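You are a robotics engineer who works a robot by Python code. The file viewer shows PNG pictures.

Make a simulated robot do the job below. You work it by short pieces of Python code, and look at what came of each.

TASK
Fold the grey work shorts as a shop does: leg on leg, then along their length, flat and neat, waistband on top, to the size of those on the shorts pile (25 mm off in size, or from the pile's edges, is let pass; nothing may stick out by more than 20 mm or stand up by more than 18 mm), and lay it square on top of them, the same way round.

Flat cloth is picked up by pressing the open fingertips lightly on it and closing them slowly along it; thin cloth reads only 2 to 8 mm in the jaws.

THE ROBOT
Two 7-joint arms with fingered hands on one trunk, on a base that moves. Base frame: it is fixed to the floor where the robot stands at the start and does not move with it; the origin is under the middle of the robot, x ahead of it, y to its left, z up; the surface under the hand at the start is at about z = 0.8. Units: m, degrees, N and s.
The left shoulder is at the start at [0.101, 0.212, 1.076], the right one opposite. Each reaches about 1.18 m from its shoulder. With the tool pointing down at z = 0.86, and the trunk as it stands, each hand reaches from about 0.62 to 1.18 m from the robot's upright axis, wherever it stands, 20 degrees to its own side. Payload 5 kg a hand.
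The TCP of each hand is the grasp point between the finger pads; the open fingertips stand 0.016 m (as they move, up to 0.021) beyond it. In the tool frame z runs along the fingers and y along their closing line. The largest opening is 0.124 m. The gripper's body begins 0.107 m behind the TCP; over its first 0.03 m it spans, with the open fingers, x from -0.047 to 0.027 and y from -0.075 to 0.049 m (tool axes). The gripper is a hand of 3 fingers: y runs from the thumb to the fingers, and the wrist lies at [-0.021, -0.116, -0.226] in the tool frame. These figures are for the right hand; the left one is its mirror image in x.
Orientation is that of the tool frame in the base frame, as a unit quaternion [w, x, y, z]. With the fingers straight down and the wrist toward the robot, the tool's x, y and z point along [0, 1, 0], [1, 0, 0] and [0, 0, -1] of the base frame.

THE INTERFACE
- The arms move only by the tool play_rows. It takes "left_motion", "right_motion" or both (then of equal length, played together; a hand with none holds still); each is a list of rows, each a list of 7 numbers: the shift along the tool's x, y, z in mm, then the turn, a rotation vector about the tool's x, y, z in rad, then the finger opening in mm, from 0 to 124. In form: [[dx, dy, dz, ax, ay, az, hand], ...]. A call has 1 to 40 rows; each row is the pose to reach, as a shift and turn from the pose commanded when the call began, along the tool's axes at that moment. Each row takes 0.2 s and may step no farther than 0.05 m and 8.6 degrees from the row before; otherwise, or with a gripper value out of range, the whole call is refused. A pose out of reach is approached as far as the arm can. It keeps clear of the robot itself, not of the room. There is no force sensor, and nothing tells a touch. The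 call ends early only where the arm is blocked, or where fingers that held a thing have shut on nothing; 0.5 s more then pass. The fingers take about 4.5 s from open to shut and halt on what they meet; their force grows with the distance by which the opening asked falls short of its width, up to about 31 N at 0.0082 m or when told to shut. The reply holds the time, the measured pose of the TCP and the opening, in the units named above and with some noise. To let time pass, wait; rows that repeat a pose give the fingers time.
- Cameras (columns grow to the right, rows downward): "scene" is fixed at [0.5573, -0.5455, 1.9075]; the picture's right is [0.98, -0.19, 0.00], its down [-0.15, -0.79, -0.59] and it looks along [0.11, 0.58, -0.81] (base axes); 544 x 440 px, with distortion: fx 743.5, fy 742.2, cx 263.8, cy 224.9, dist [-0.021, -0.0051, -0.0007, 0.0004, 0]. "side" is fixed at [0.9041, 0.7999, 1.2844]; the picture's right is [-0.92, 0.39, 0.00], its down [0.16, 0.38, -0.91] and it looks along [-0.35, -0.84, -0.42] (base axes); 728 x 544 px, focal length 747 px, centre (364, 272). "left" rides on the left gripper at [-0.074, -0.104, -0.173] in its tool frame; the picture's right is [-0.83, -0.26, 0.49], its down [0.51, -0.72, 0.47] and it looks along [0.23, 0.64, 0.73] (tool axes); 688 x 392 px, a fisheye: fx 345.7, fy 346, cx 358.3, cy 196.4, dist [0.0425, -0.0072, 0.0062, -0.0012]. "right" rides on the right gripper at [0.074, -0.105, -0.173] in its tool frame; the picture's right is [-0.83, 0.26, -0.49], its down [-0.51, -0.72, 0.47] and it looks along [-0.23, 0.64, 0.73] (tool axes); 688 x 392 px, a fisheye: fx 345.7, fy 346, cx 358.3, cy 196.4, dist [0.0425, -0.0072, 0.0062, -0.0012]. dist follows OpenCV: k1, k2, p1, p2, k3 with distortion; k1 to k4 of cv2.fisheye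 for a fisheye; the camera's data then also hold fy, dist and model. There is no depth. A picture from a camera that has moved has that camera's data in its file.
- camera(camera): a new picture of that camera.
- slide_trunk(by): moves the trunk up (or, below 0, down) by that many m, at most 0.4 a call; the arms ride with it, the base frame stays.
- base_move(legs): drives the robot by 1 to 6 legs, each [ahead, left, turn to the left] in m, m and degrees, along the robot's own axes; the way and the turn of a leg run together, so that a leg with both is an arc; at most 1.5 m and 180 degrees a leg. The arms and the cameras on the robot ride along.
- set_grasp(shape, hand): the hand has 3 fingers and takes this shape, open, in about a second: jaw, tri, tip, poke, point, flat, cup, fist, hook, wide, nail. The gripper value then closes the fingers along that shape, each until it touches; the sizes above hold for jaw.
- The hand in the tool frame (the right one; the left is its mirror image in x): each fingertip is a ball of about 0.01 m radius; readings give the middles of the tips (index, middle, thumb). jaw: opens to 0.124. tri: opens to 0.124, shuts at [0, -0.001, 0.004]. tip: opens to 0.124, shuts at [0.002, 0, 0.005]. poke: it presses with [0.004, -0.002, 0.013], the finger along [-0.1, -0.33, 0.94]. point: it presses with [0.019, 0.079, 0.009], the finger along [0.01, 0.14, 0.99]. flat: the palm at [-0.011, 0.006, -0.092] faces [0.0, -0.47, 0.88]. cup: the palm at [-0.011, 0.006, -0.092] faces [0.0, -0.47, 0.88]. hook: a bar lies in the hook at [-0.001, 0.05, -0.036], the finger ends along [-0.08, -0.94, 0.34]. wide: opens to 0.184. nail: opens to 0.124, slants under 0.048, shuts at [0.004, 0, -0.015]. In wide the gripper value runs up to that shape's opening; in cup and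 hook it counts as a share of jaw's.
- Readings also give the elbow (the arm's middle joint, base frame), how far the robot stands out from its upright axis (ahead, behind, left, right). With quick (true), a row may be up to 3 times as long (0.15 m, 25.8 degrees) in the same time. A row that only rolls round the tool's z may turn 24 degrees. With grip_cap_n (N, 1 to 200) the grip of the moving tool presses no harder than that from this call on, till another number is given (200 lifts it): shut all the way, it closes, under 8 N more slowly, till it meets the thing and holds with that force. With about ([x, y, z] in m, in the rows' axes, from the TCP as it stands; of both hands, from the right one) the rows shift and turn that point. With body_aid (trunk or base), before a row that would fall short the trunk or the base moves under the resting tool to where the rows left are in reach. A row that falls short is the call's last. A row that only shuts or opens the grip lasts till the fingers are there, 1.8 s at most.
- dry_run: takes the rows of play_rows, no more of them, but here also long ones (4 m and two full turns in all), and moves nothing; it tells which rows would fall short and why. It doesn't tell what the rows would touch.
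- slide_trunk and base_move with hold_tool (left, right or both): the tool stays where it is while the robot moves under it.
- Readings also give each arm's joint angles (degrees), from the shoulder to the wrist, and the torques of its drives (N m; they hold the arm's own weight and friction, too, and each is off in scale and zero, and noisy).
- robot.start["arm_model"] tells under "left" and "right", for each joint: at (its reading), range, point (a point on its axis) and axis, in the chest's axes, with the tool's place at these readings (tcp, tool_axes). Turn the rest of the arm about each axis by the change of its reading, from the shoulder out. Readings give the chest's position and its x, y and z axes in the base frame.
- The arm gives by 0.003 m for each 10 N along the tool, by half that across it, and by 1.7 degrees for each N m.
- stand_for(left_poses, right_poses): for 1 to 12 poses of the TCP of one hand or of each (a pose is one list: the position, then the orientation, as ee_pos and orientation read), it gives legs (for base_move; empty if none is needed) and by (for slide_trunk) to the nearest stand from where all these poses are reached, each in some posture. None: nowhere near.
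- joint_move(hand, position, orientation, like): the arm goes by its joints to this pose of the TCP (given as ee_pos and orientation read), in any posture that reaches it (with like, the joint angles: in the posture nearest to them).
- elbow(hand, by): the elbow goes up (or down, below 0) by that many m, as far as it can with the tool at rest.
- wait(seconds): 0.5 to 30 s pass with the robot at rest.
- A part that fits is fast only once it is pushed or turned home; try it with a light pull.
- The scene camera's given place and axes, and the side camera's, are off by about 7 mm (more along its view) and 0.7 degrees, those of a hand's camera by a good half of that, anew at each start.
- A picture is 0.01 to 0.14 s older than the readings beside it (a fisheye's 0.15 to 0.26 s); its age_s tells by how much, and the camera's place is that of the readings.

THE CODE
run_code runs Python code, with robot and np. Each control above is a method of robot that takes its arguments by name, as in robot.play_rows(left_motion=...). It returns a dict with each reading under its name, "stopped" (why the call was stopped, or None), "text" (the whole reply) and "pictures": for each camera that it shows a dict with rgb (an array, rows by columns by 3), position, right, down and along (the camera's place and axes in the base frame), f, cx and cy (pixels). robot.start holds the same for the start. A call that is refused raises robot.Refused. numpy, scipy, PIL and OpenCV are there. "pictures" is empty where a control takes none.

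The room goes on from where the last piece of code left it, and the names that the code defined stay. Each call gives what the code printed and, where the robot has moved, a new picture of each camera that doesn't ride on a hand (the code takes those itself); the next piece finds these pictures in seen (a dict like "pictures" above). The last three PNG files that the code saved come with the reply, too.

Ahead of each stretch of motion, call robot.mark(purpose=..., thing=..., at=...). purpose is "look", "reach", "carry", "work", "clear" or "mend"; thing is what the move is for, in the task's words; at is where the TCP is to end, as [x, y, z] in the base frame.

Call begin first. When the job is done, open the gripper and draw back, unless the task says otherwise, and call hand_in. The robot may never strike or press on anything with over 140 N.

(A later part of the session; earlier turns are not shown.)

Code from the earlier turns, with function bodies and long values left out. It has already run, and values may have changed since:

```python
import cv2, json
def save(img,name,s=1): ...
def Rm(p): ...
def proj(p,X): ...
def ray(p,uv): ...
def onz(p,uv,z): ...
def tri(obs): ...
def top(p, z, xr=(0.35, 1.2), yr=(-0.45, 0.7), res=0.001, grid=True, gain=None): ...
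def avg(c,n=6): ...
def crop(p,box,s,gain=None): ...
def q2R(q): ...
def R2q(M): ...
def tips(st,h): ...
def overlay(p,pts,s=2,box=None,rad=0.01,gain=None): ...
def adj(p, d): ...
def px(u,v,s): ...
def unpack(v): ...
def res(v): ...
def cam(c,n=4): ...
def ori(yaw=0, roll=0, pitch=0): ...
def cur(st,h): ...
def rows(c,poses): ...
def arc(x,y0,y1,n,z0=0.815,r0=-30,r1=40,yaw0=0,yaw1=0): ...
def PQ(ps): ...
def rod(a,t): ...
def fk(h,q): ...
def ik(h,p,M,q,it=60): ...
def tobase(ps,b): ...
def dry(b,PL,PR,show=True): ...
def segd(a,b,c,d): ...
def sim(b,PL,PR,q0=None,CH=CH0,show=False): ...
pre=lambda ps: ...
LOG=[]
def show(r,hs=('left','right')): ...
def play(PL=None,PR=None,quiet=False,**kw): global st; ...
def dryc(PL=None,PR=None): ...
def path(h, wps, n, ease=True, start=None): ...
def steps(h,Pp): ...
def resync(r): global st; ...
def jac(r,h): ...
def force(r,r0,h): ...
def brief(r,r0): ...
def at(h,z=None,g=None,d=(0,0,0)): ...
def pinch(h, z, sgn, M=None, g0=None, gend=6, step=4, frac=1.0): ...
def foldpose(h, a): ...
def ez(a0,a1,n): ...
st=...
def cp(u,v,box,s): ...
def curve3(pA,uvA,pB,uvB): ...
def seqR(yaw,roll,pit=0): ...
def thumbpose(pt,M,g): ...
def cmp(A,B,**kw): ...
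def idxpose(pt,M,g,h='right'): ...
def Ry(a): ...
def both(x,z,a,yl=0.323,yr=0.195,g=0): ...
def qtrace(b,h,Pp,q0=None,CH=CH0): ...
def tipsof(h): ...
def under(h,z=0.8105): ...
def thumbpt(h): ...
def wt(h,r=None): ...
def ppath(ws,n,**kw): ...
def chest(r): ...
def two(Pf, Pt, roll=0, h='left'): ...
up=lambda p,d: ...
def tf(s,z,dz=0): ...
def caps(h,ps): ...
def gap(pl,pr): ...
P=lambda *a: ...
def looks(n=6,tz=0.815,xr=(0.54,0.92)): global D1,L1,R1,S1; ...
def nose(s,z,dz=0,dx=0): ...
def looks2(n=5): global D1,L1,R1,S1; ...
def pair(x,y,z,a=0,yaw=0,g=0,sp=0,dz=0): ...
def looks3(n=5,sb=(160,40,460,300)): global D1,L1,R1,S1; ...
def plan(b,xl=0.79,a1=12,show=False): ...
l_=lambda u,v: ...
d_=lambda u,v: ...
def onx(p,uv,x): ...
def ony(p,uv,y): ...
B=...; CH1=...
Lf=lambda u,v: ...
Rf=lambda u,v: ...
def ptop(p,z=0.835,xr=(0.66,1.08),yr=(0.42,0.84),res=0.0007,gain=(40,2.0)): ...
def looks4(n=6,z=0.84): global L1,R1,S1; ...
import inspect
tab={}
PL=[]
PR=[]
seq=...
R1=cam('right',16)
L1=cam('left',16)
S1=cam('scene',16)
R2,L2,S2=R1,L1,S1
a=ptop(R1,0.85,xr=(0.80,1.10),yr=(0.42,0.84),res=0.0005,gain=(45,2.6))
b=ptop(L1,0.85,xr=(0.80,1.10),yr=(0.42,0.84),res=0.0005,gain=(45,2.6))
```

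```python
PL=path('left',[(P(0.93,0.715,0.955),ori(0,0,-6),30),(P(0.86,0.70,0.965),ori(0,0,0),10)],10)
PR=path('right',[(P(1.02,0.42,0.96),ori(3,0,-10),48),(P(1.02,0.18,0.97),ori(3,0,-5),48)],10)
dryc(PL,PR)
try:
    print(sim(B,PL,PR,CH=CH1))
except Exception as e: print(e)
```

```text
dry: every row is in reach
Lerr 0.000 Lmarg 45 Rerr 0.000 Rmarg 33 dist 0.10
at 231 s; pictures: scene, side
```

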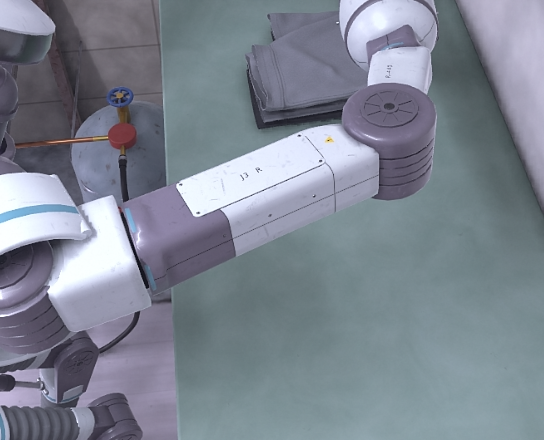

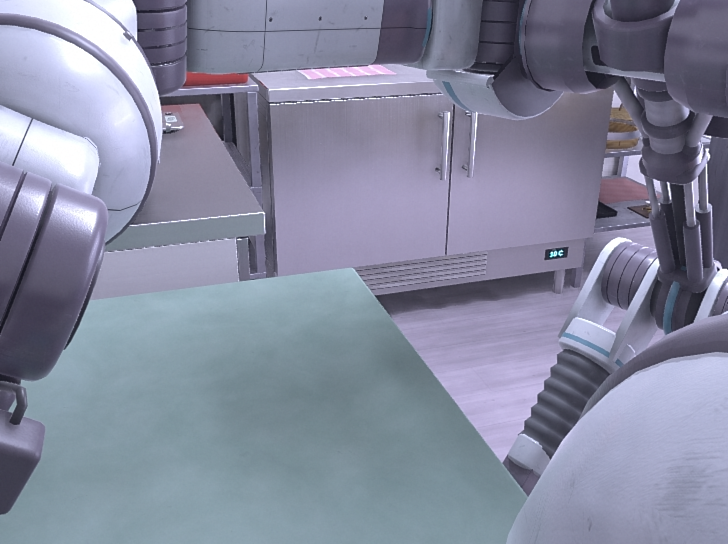

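```python
def vcam(h,pose):
    p0={'left':L2,'right':R2}[h];pc,Mc=cur(st,h);p=dict(p0);D=pose[1]@Mc.T
    p['position']=pose[0]+D@(np.array(p0['position'])-pc)
    for k in('right','down','along'): p[k]=D@np.array(p0[k])
    return p
cs=np.array([[0.75,0.5,0.845],[1.02,0.48,0.855],[1.02,0.76,0.855],[0.82,0.8,0.84],[0.75,0.69,0.845]])
for pose in [(P(1.0,0.25,0.92),ori(35,0,10),48),(P(1.0,0.27,0.90),ori(50,0,20),48),(P(0.98,0.25,0.90),ori(60,0,25),48),(P(1.0,0.25,0.90),ori(30,-25,10),48)]:
    v=vcam('right',pose);print(v['position'].round(2),proj(v,cs).round(0).tolist())
    PR=path('right',[(P(1.02,0.44,0.95),ori(10,0,-8),48),pose],10)
    qtrace(B,'right',PR[4::5],CH=CH1)
for pose in [(P(0.86,0.70,0.965),ori(0,0,0),10),(P(0.84,0.72,0.965),ori(0,0,-8),10),(P(0.82,0.74,0.965),ori(-10,0,-8),10)]:
    v=vcam('left',pose);print(v['position'].round(2),proj(v,cs).round(0).tolist())
    PL=path('left',[pose],10)
    qtrace(B,'left',PL[4::5],CH=CH1)
```

```text
[0.85 0.23 1.07] [[-83.0, 127.0], [204.0, 92.0], [142.0, -23.0], [6.0, -27.0], [-56.0, 11.0]]
[1.02 0.39 0.95] e0.000 [ 125.   29.  -97.   92. -118.   73. -106.] elb [ 0.84 -0.09  1.22] wr [0.93 0.34 1.18]
[1.   0.25 0.92] e0.000 [ 114.   53.  -90.  113. -135.   57. -120.] elb [ 0.79 -0.29  1.15] wr [0.89 0.14 1.12]
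[0.85 0.19 1.03] [[-19.0, 72.0], [253.0, 120.0], [209.0, 23.0], [90.0, -9.0], [30.0, 0.0]]
[1.02 0.38 0.95] e0.000 [ 123.   34.  -96.   96. -123.   68. -109.] elb [ 0.84 -0.13  1.21] wr [0.92 0.3  1.17]
[1.   0.27 0.9 ] e0.000 [ 106.   56.  -87.  112. -140.   38. -131.] elb [ 0.77 -0.31  1.12] wr [0.9  0.11 1.07]
[0.84 0.14 1.01] [[56.0, 63.0], [286.0, 139.0], [252.0, 59.0], [148.0, 19.0], [98.0, 18.0]]
[1.01 0.36 0.95] e0.000 [ 122.   38.  -94.  100. -125.   63. -113.] elb [ 0.83 -0.17  1.19] wr [0.92 0.27 1.16]
[0.98 0.25 0.9 ] e0.000 [ 108.   61.  -92.  113. -135.   23. -141.] elb [ 0.75 -0.34  1.13] wr [0.9  0.07 1.06]
[0.89 0.18 1.07] [[-28.0, 269.0], [202.0, 150.0], [124.0, 79.0], [11.0, 125.0], [-31.0, 174.0]]
[1.02 0.39 0.95] e0.000 [ 123.   32.  -95.   93. -118.   69. -104.] elb [ 0.84 -0.12  1.2 ] wr [0.94 0.32 1.18]
[1.   0.25 0.9 ] e0.000 [ 102.   58.  -82.  110. -128.   40. -113.] elb [ 0.76 -0.33  1.11] wr [0.92 0.08 1.07]
[0.76 0.63 1.13] [[697.0, 302.0], [534.0, 77.0], [324.0, 207.0], [345.0, 393.0], [482.0, 427.0]]
[0.94 0.71 0.95] e0.000 [112.  49. -77.  80.  80. -62.  12.] elb [0.39 0.77 1.15] wr [0.84 0.74 1.18]
[0.86 0.7  0.96] e0.000 [105.  59. -69.  97.  74. -63.  16.] elb [0.31 0.79 1.13] wr [0.74 0.72 1.19]
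[0.77 0.65 1.15] [[684.0, 254.0], [526.0, 37.0], [319.0, 167.0], [353.0, 350.0], [490.0, 374.0]]
[0.93 0.72 0.95] e0.000 [113.  49. -78.  77.  82. -66.  10.] elb [0.4  0.77 1.15] wr [0.84 0.75 1.19]
[0.84 0.72 0.96] e0.000 [108.  58. -71.  93.  78. -70.  12.] elb [0.32 0.79 1.14] wr [0.76 0.74 1.2 ]
[0.73 0.68 1.15] [[665.0, 177.0], [482.0, 18.0], [307.0, 165.0], [368.0, 333.0], [509.0, 325.0]]
[0.92 0.73 0.95] e0.000 [112.  49. -76.  77.  85. -66.   2.] elb [0.39 0.77 1.15] wr [0.83 0.77 1.19]
[0.82 0.74 0.96] e0.000 [107.  60. -69.  91.  85. -70.  -3.] elb [0.3  0.8  1.14] wr [0.74 0.78 1.2 ]
at 231 s; pictures: none, as the robot has not moved
```

```python
pr=(P(0.98,0.27,0.90),ori(52,-22,10),48);pl=(P(0.835,0.725,0.965),ori(-5,0,-8),20)
v=vcam('right',pr);print(v['position'].round(2),proj(v,cs).round(0).tolist())
PR=path('right',[(P(1.015,0.43,0.945),ori(17,-8,-6),48),pr],13)
PL=path('left',[(P(0.93,0.722,0.955),ori(0,0,-10),35),pl],13)
ok=dryc(PL,PR);print(sim(B,PL,PR,CH=CH1));qtrace(B,'right',PR[2::5],CH=CH1)
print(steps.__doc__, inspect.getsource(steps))
if ok:
    robot.mark(purpose='clear',thing='folded grey work shorts on the shorts pile',at=[float(v) for v in pr[0]])
    r=play(PL,PR)
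    looks4(12,0.845)
```

```text
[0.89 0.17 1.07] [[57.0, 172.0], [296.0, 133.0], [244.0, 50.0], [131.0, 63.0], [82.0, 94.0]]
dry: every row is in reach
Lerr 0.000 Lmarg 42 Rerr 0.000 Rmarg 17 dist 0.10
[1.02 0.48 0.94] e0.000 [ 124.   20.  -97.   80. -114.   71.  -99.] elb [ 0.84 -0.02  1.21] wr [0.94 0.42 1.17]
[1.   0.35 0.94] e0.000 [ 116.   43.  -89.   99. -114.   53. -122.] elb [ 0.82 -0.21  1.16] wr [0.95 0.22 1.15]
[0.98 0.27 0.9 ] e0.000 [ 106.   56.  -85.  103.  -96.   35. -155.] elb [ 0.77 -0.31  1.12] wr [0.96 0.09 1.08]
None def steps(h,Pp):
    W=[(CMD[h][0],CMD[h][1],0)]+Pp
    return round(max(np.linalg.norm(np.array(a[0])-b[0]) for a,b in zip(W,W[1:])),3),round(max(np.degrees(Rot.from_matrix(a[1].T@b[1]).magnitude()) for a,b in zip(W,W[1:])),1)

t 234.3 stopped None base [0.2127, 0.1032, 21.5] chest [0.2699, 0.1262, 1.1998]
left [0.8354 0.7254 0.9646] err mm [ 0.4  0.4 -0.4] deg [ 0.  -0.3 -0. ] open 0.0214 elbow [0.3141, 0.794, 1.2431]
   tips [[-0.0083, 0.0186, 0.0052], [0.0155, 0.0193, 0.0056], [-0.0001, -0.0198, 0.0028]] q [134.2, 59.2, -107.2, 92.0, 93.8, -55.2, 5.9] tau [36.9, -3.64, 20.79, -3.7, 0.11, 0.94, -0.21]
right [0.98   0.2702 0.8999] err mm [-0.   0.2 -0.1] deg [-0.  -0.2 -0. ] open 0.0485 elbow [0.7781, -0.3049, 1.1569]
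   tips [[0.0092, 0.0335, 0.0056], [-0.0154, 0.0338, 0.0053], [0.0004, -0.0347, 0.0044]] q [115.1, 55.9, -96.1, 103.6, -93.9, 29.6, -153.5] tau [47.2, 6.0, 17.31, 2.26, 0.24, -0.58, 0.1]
at 234 s; pictures: scene, side, l.png, s.png, t.png
```

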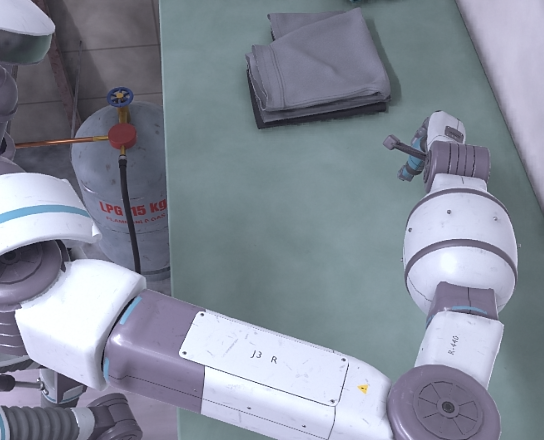

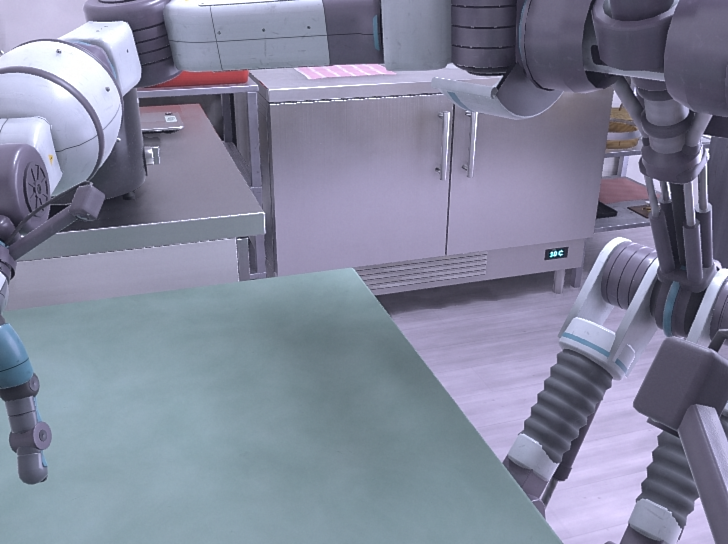

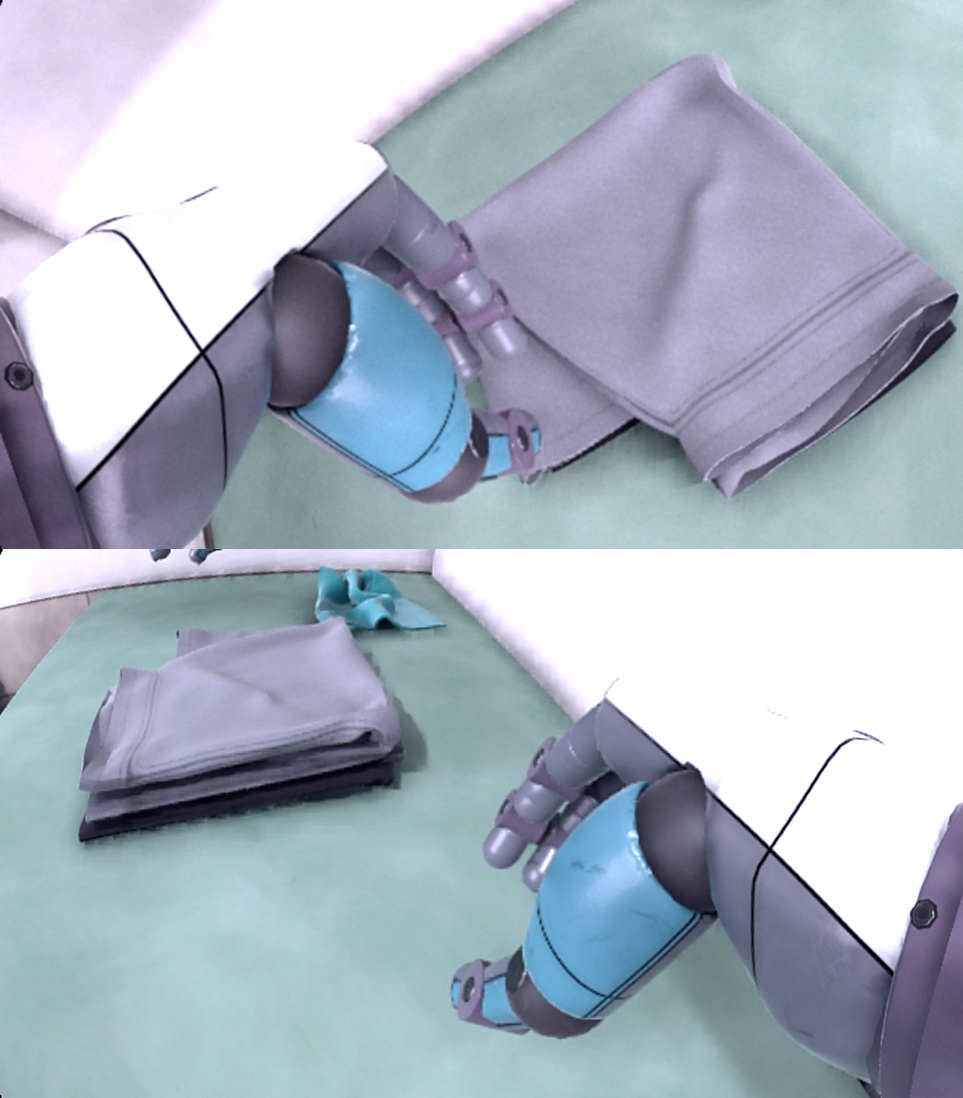

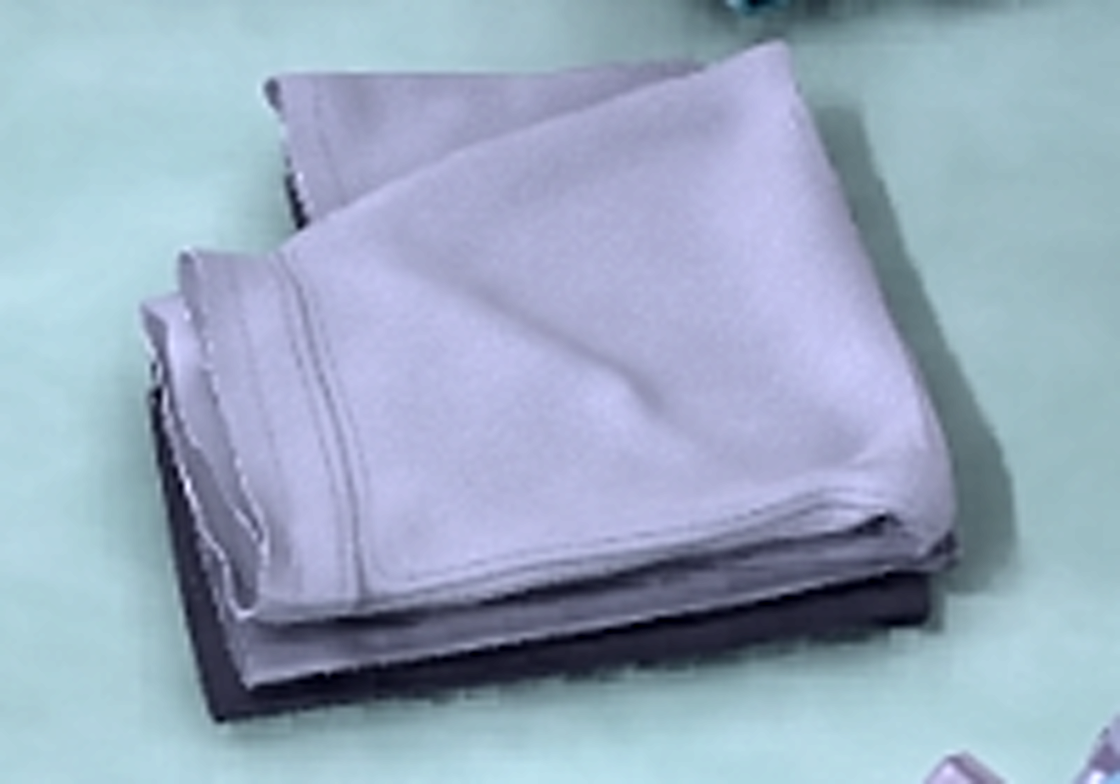

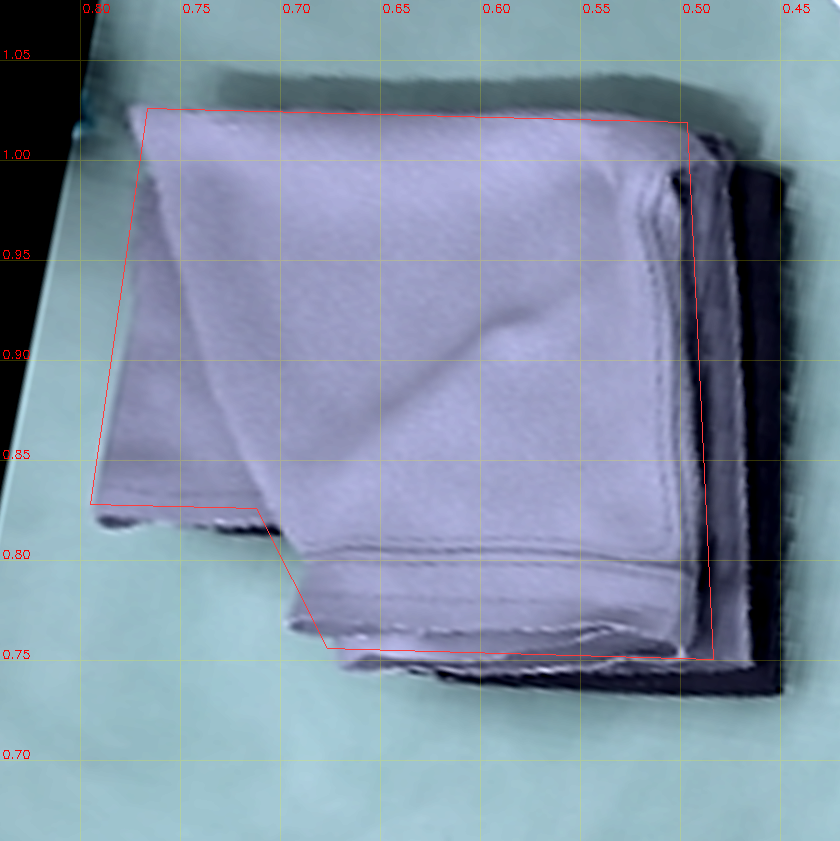

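```python
R3=cam('right',30);L3=cam('left',20);S3=cam('scene',30)
bR=(45,35,315,225);bL=(320,25,688,365)
save(crop(R3,bR,4.6,gain=(35,2.2)),'r.png');save(crop(L3,bL,3.2,gain=(35,2.2)),'l.png')
save(ptop(L3,0.845,res=0.0004,xr=(0.70,1.06),yr=(0.45,0.83),gain=(35,2.2)),'t.png')
```

```text
at 234 s; pictures: r.png, l.png, t.png
```

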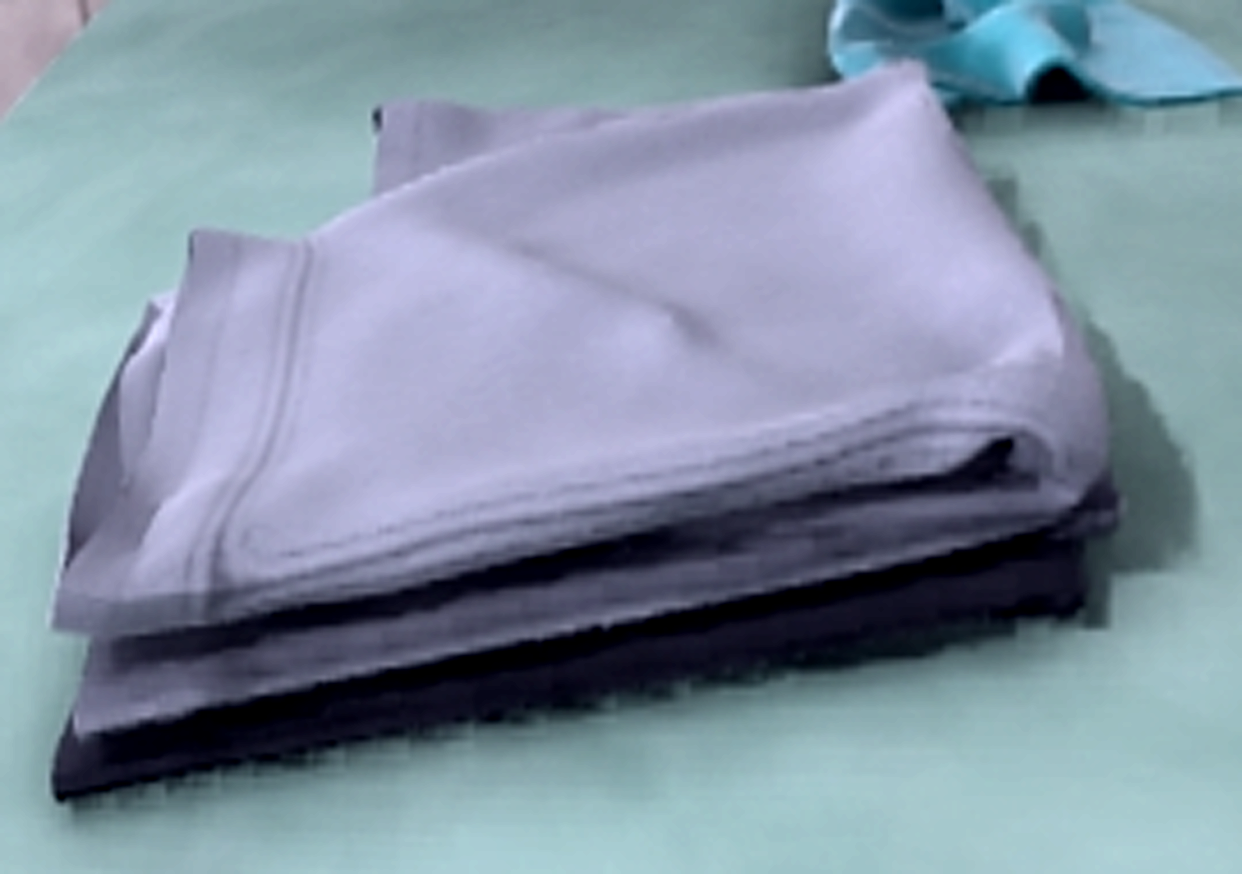

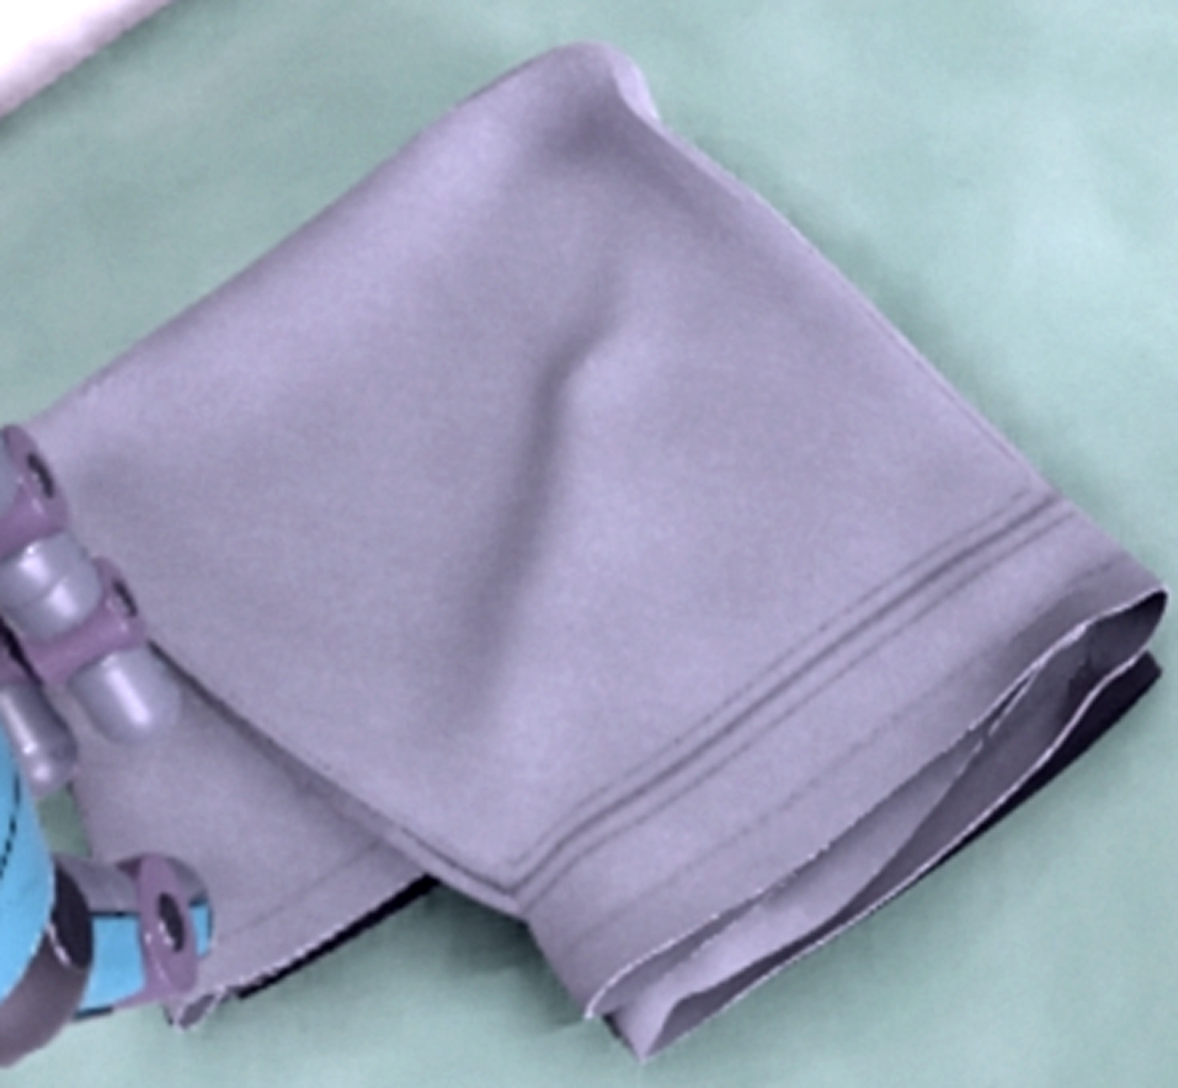

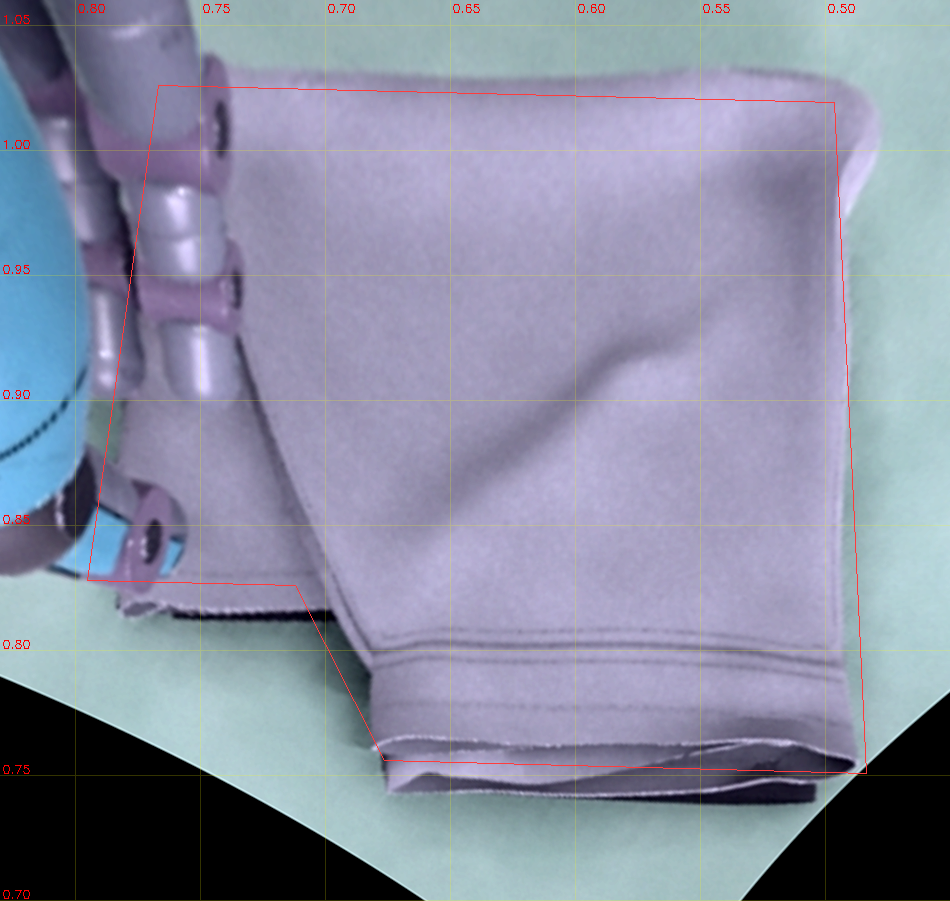

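```python
bS=(220,0,420,140)
def T3(l=None,r=None,s=None):
    o=[]
    if l:o.append((L3,cp(*l,bL,3.2)))
    if r:o.append((R3,cp(*r,bR,4.6)))
    if s:o.append((S3,cp(*s,bS,5.6)))
    X,e=tri(o);return X.round(4),[v.tolist() for v in e]
for n,a in dict(topbandL=((590,1017),(193,232),(187,251)),lowbandL=((645,1058),(152,300),(143,303)),loopR=((1165,597),(53,622),(245,615)),seamR=((1055,492),(205,597),(358,597)),seamL=((522,895),(305,242),(278,255)),hem=((172,1005),(385,103),(272,78)),kink=((570,365),(675,310),(632,383)),darkNR=((1160,672),(58,797),(220,720)),FL=(None,(908,62),(778,42)),pileNR=(None,(78,733),(250,686))).items():
    print(n,T3(*a))
# FL with the earlier hand views
X,e=tri([(L2,cp(600-484,158,(330,270),5.5)),(R2,cp(748-484,675-550,(60,130),5.5)),(R3,cp(908,62,bR,4.6)),(S3,cp(778,42,bS,5.6))]);print('FL',X.round(4),e)
# dense plane sweep between left and right/scene on shading
def gray(p,z,xr,yr,res):
    im=top(p,z,xr,yr,res,grid=False).astype(np.float32).mean(2);im=np.log(im+5)
    return cv2.GaussianBlur(im,(0,0),1.5)-cv2.GaussianBlur(im,(0,0),12)
xr,yr=(0.72,1.05),(0.46,0.82);zs=np.arange(0.825,0.88,0.001)
def sweep(pairs,sig=12):
    C=[]
    for z in zs:
        G={id(p):gray(p,z,xr,yr,0.001) for pr_ in pairs for p in pr_};c=0
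        for a,b in pairs:
            a=G[id(a)];b=G[id(b)];f=lambda v:cv2.GaussianBlur(v,(0,0),sig)
            c=c+f(a*b)/np.sqrt(f(a*a)*f(b*b)+1e-12)
        C.append(c/len(pairs))
    return np.array(C)
C=sweep([(L3,R3),(L3,S3)])
Z=zs[C.argmax(0)];Q=C.max(0)
print('   y:',' '.join('%6.2f'%y for y in np.arange(0.76,0.49,-0.02)))
for x in np.arange(1.01,0.75,-0.015):
    i=int(round((xr[1]-x)/0.001))
    print('%.3f'%x,' '.join(('%6.0f'%(Z[i,int(round((yr[1]-y)/0.001))]*1000-800) if Q[i,int(round((yr[1]-y)/0.001))]>0.7 else '     .') for y in np.arange(0.76,0.49,-0.02)))
```

```text
topbandL (array([0.7628, 0.6787, 0.8599]), [[-1.5, -3.7], [-0.3, 0.3], [-1.3, -0.1]])
lowbandL (array([0.7455, 0.6735, 0.842 ]), [[-1.0, -2.5], [-0.3, 0.4], [-0.8, -0.2]])
loopR (array([0.753 , 0.4929, 0.8513]), [[0.2, 0.5], [-0.1, 0.4], [0.3, -0.2]])
seamR (array([0.793 , 0.495 , 0.8491]), [[1.8, 0.9], [2.2, -1.1], [-0.3, 0.3]])
seamL (array([0.7986, 0.6785, 0.8507]), [[-1.6, -2.5], [-0.2, -0.2], [-1.0, 0.5]])
hem (array([0.8185, 0.7751, 0.8582]), [[-0.1, 0.1], [-0.5, 0.4], [0.5, -0.1]])
kink (array([0.9134, 0.5799, 0.8553]), [[-0.4, -1.0], [0.5, 0.7], [-0.7, -0.2]])
darkNR (array([0.7394, 0.4852, 0.808 ]), [[-0.4, -1.5], [0.6, 0.2], [-1.0, -0.1]])
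FL (array([1.0158, 0.7535, 0.8613]), [[1.0, -0.3], [-0.7, 0.3]])
pileNR (array([0.7521, 0.482 , 0.827 ]), [[-0.1, 0.8], [0.1, -0.4]])
FL [1.0173 0.7481 0.8639] [array([2.4, 2.1]), array([-5.2,  1. ]), array([ 2.5, -0.8]), array([0.7, 0.8])]
   y:   0.76   0.74   0.72   0.70   0.68   0.66   0.64   0.62   0.60   0.58   0.56   0.54   0.52   0.50
1.010      .      .      .     49     40     39     35     33     38     40     50      .      .      .
0.995      .      .      .     53     46     40     39     37     41     46     54      .      .      .
0.980      .      .      .     55     55     54     52     53     53     54     61      .      .      .
0.965      .      .      .      .      .     54     58     54     53     52      .      .      .      .
0.950      .      .      .      .     50     51     51      .     52     51      .      .      .      .
0.935      .      .      .      .      .     51     51     51     53     52     53      .      .      .
0.920      .      .      .      .      .     50     51     53     54     54     53      .      .      .
0.905      .      .      .      .      .     51     53     55     55     55     54      .      .      .
0.890      .      .      .      .      .     52     56     57     56     55     54      .      .      .
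0.875      .      .      .      .      .     55     57     58     57     57     52      .      .      .
0.860      .      .      .      .      .     58     58     58     58     58     51      .      .      .
0.845      .      .      .      .      .     58     58     58     53     51     51      .      .     44
0.830      .      .      .      .      .     56     57     52     52     51     50     52      .     44
0.815      .      .      .      .      .      .     52     51     50      .     50     52      .      .
0.800      .      .      .      .      .      .     52     50     50     49     49     52      .      .
0.785      .      .      .      .      .      .      .     48     48     48     49     51      .      .
0.770      .      .      .      .      .      .      .      .      .      .      .      .      .      .
0.755      .      .      .      .      .      .      .      .      .      .      .      .      .      .
at 234 s; pictures: none, as the robot has not moved
```

```python
xr,yr=(0.93,1.05),(0.45,0.59)
rowsI=[]
for z in (0.85,0.86,0.87):
    rowsI.append(np.hstack([top(p,z,xr,yr,0.0004,gain=g) for p,g in((L3,(50,2.6)),(L2,(45,2.6)),(R3,(50,2.6)),(S3,(50,2.6)))]))
save(np.vstack(rowsI),'t.png')
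save(crop(R3,(225,95,300,160),15,gain=(35,2.3)),'r.png')
print(L3['position'],R3['position'])
```

```text
[0.75416313 0.65894631 1.14509251] [0.89275742 0.17120589 1.06583085]
at 234 s; pictures: t.png, r.png
```

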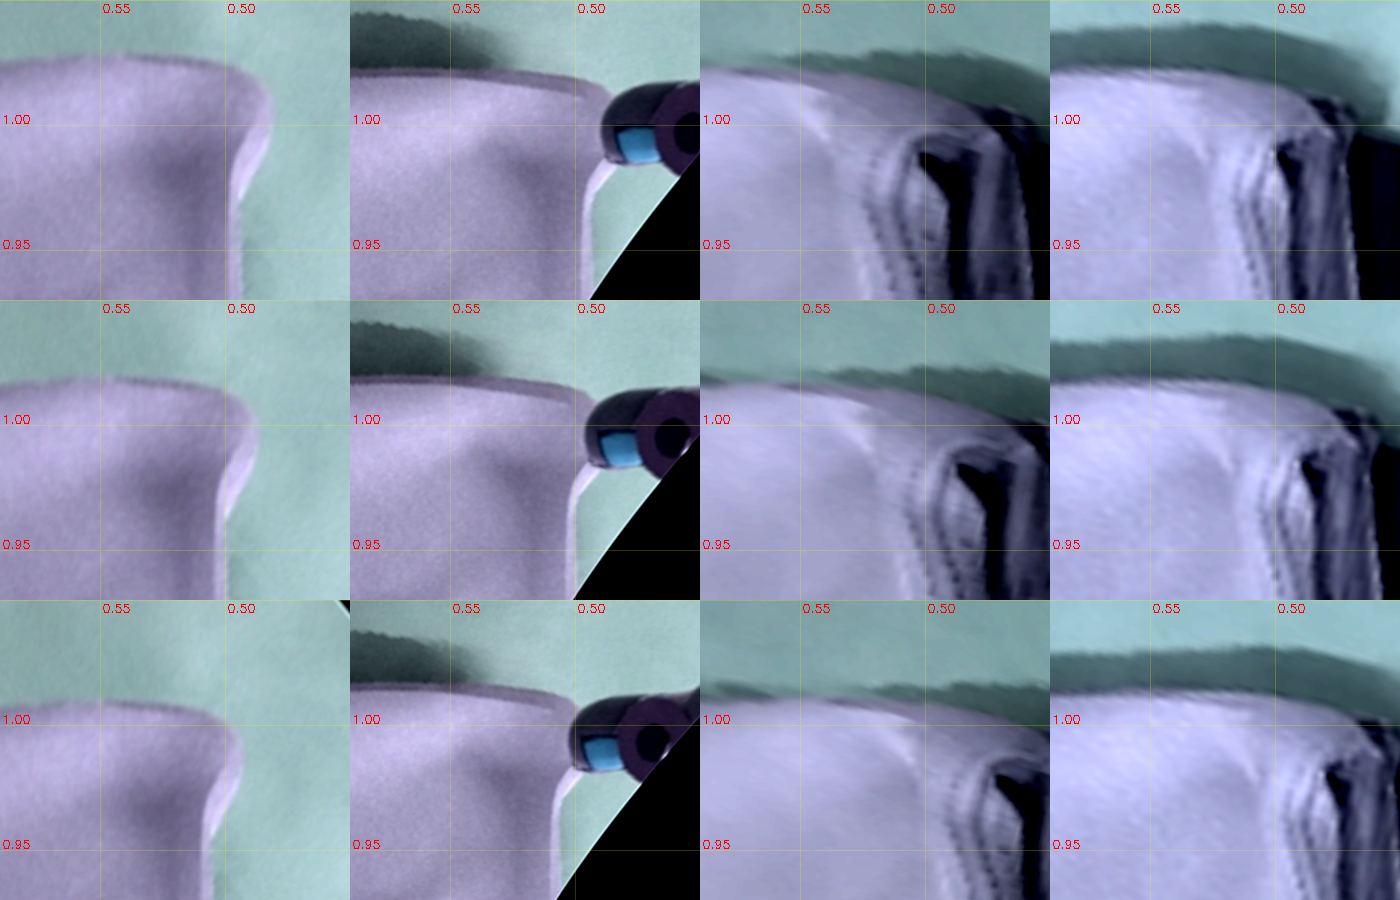

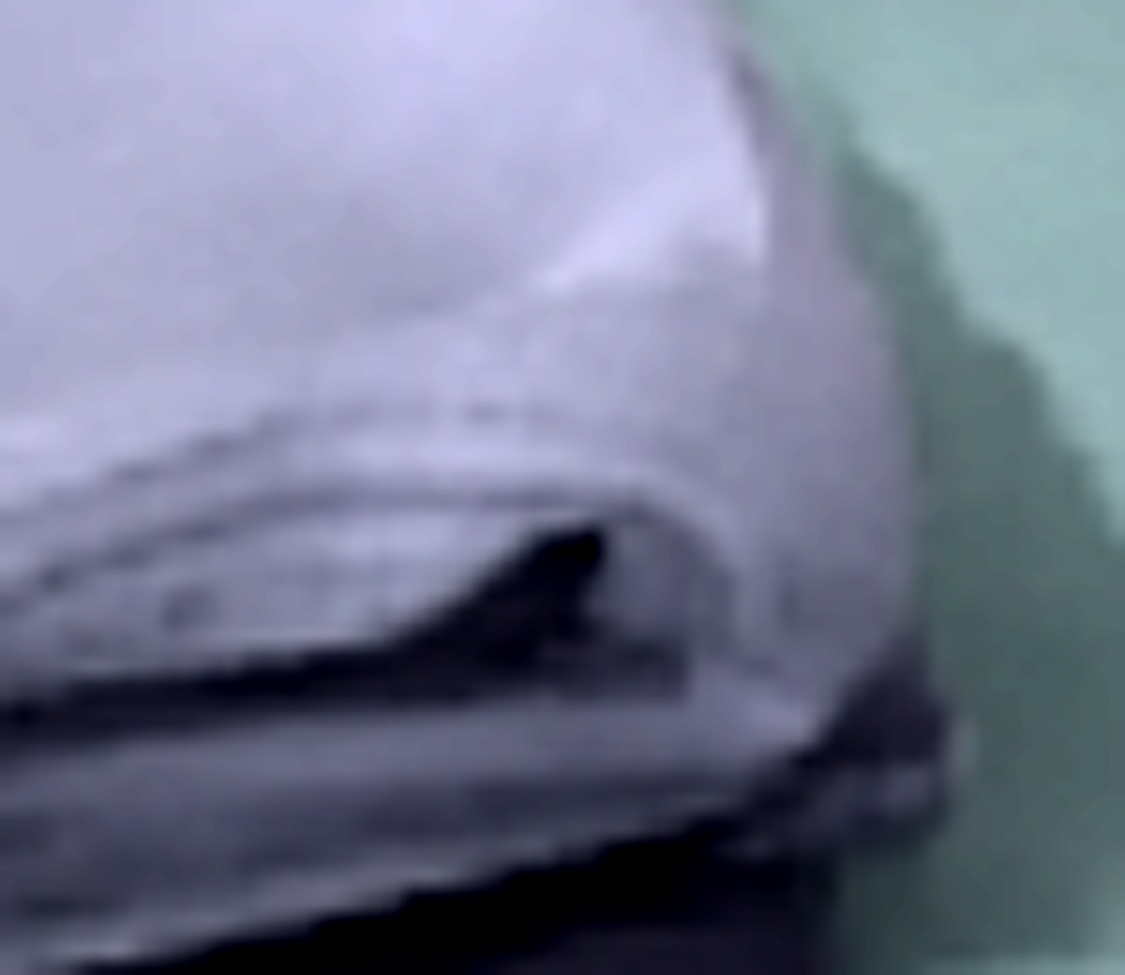

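```python
xr,yr=(0.73,0.85),(0.47,0.82)
rowsI=[]
for p in (L3,R3,S3):
    rowsI.append(top(p,0.85,xr,yr,0.0003,gain=(45,2.5)))
save(np.vstack(rowsI),'t.png')
save(crop(R3,(50,45,150,185),8,gain=(35,2.3)),'r.png')
bL2=(480,180,688,365)
save(crop(L3,bL2,5.6,gain=(35,2.3)),'l.png')
```

```text
at 234 s; pictures: t.png, r.png, l.png
```

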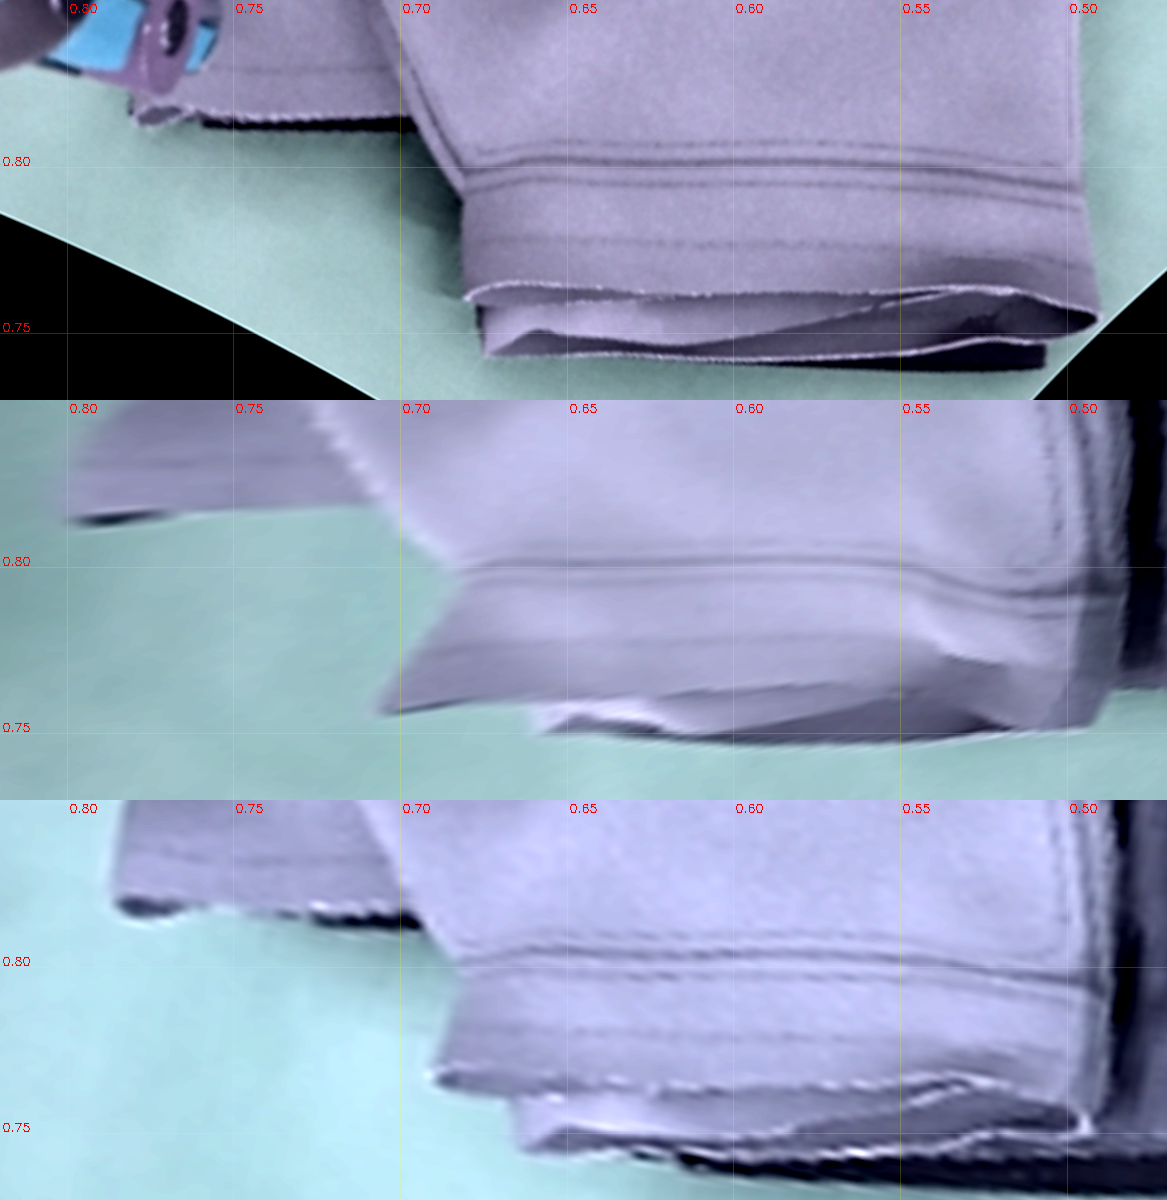

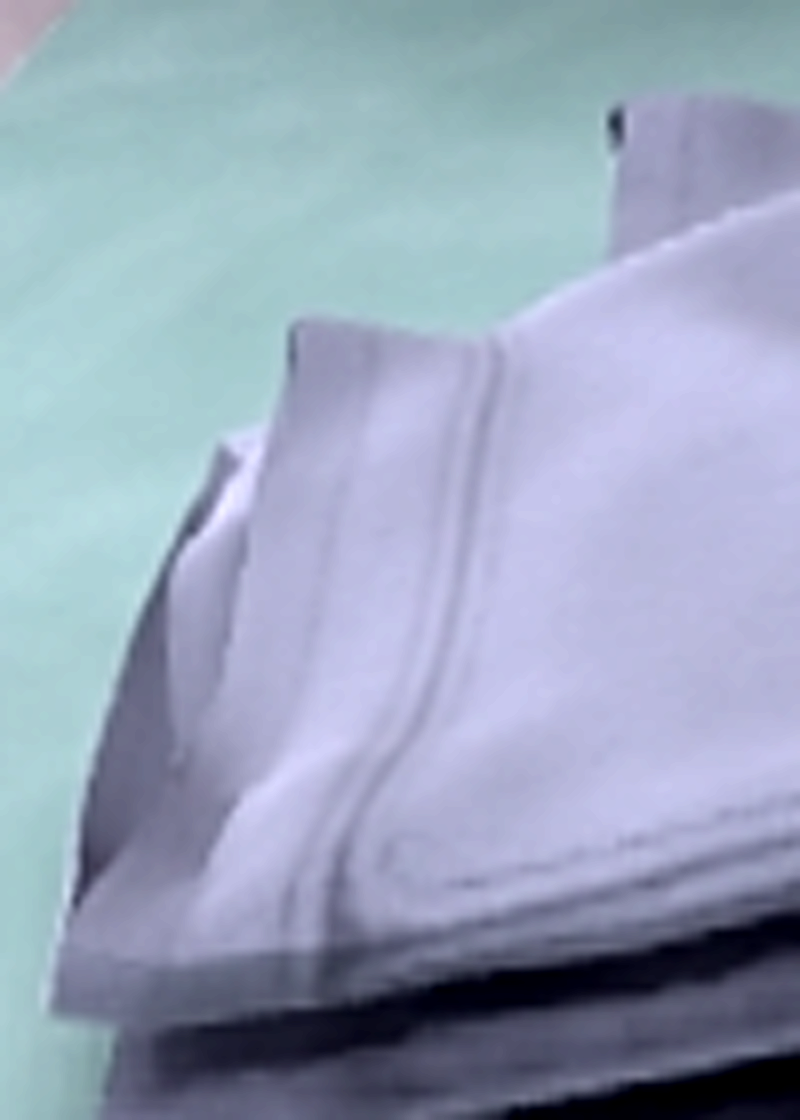

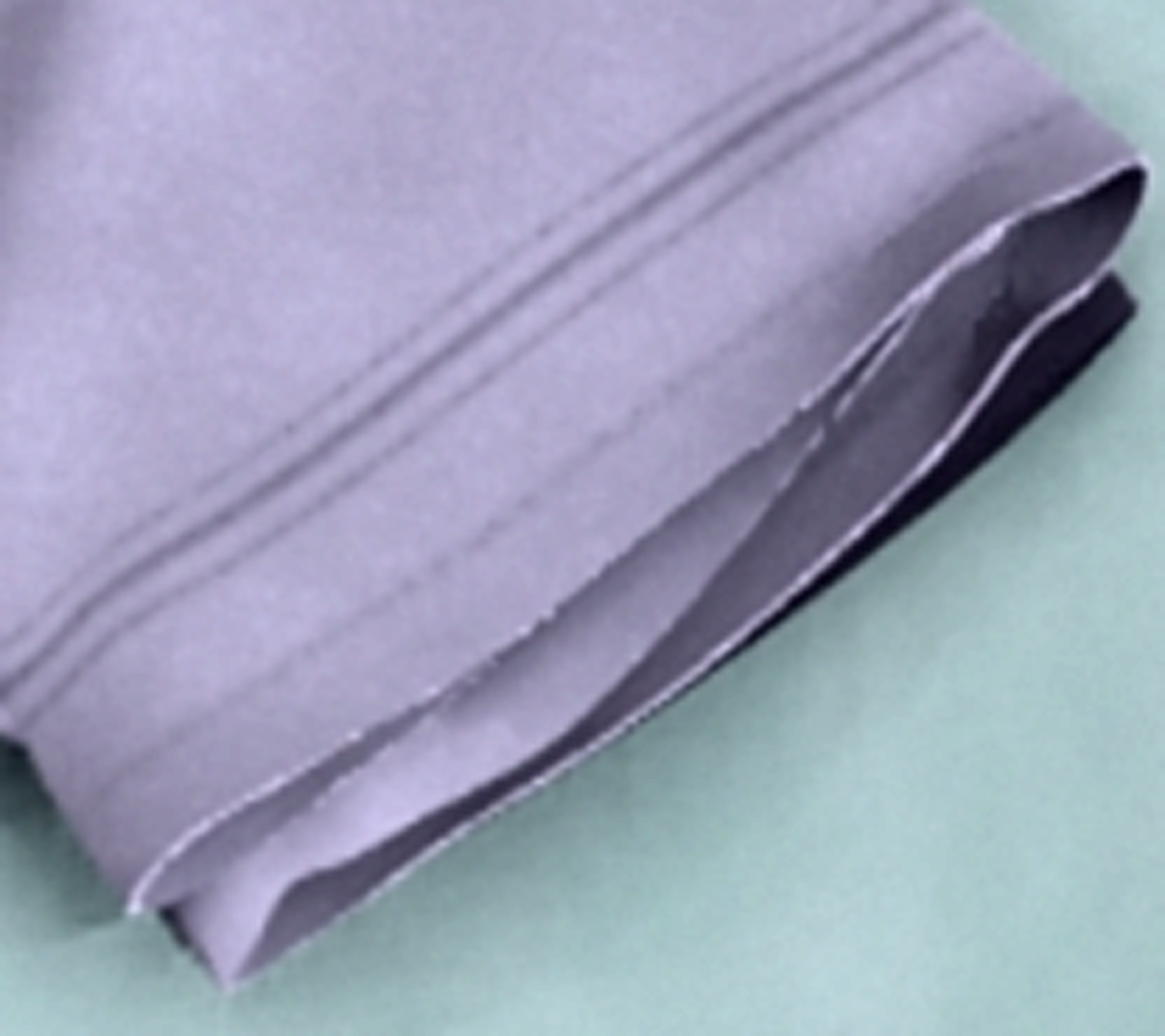

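```python
M=ori(0,0,0)
PL=path('left',[(P(0.95,0.729,0.93),ori(-1,0,-2),12),(P(0.992,0.729,0.895),M,12),(P(0.992,0.729,0.878),M,12)],9)
PL+=[(P(0.992,0.729,z),M,12) for z in (0.872,0.868,0.865,0.864)]
ok=dryc(PL,None);print(steps('left',PL))
robot.mark(purpose='work',thing='pat the fold of the grey work shorts flat, left end',at=[0.992,0.729,0.864])
r=play(PL,None)
R4=cam('right',8);S4=cam('scene',8)
save(crop(R4,bR,4.6,gain=(35,2.2)),'r.png');print(wt('left'))
```

```text
dry: every row is in reach
(np.float64(0.028), np.float64(1.7))
t 237.1 stopped None base [0.2127, 0.1032, 21.5] chest [0.2702, 0.1262, 1.2002]
left [0.9919 0.7289 0.8635] err mm [-0.1 -0.1 -0.5] deg [-0.3  0.2  0.2] open 0.0113 elbow [0.446, 0.7461, 1.1889]
   tips [[-0.0078, 0.0164, 0.0046], [0.0157, 0.0165, 0.0046], [0.0004, -0.0169, 0.0043]] q [122.0, 42.8, -105.9, 69.5, 92.7, -39.7, 6.3] tau [46.75, 1.97, 18.75, -3.16, -0.03, 1.26, -0.14]
right [0.9804 0.2704 0.8996] err mm [ 0.4  0.4 -0.4] deg [-0.3  0.  -0.2] open 0.0485 elbow [0.7779, -0.305, 1.1581]
   tips [[0.0092, 0.0335, 0.0056], [-0.0154, 0.0338, 0.0053], [0.0004, -0.0347, 0.0044]] q [115.3, 55.9, -96.3, 103.6, -93.8, 29.6, -153.4] tau [45.42, 3.79, 16.85, 1.15, -0.01, -0.52, 0.0]
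[[1.00830902 0.72112037 0.85889767]
 [1.00834235 0.74462019 0.85876452]
 [0.97498687 0.72922798 0.85924577]]
at 239 s; pictures: scene, side, r.png
```

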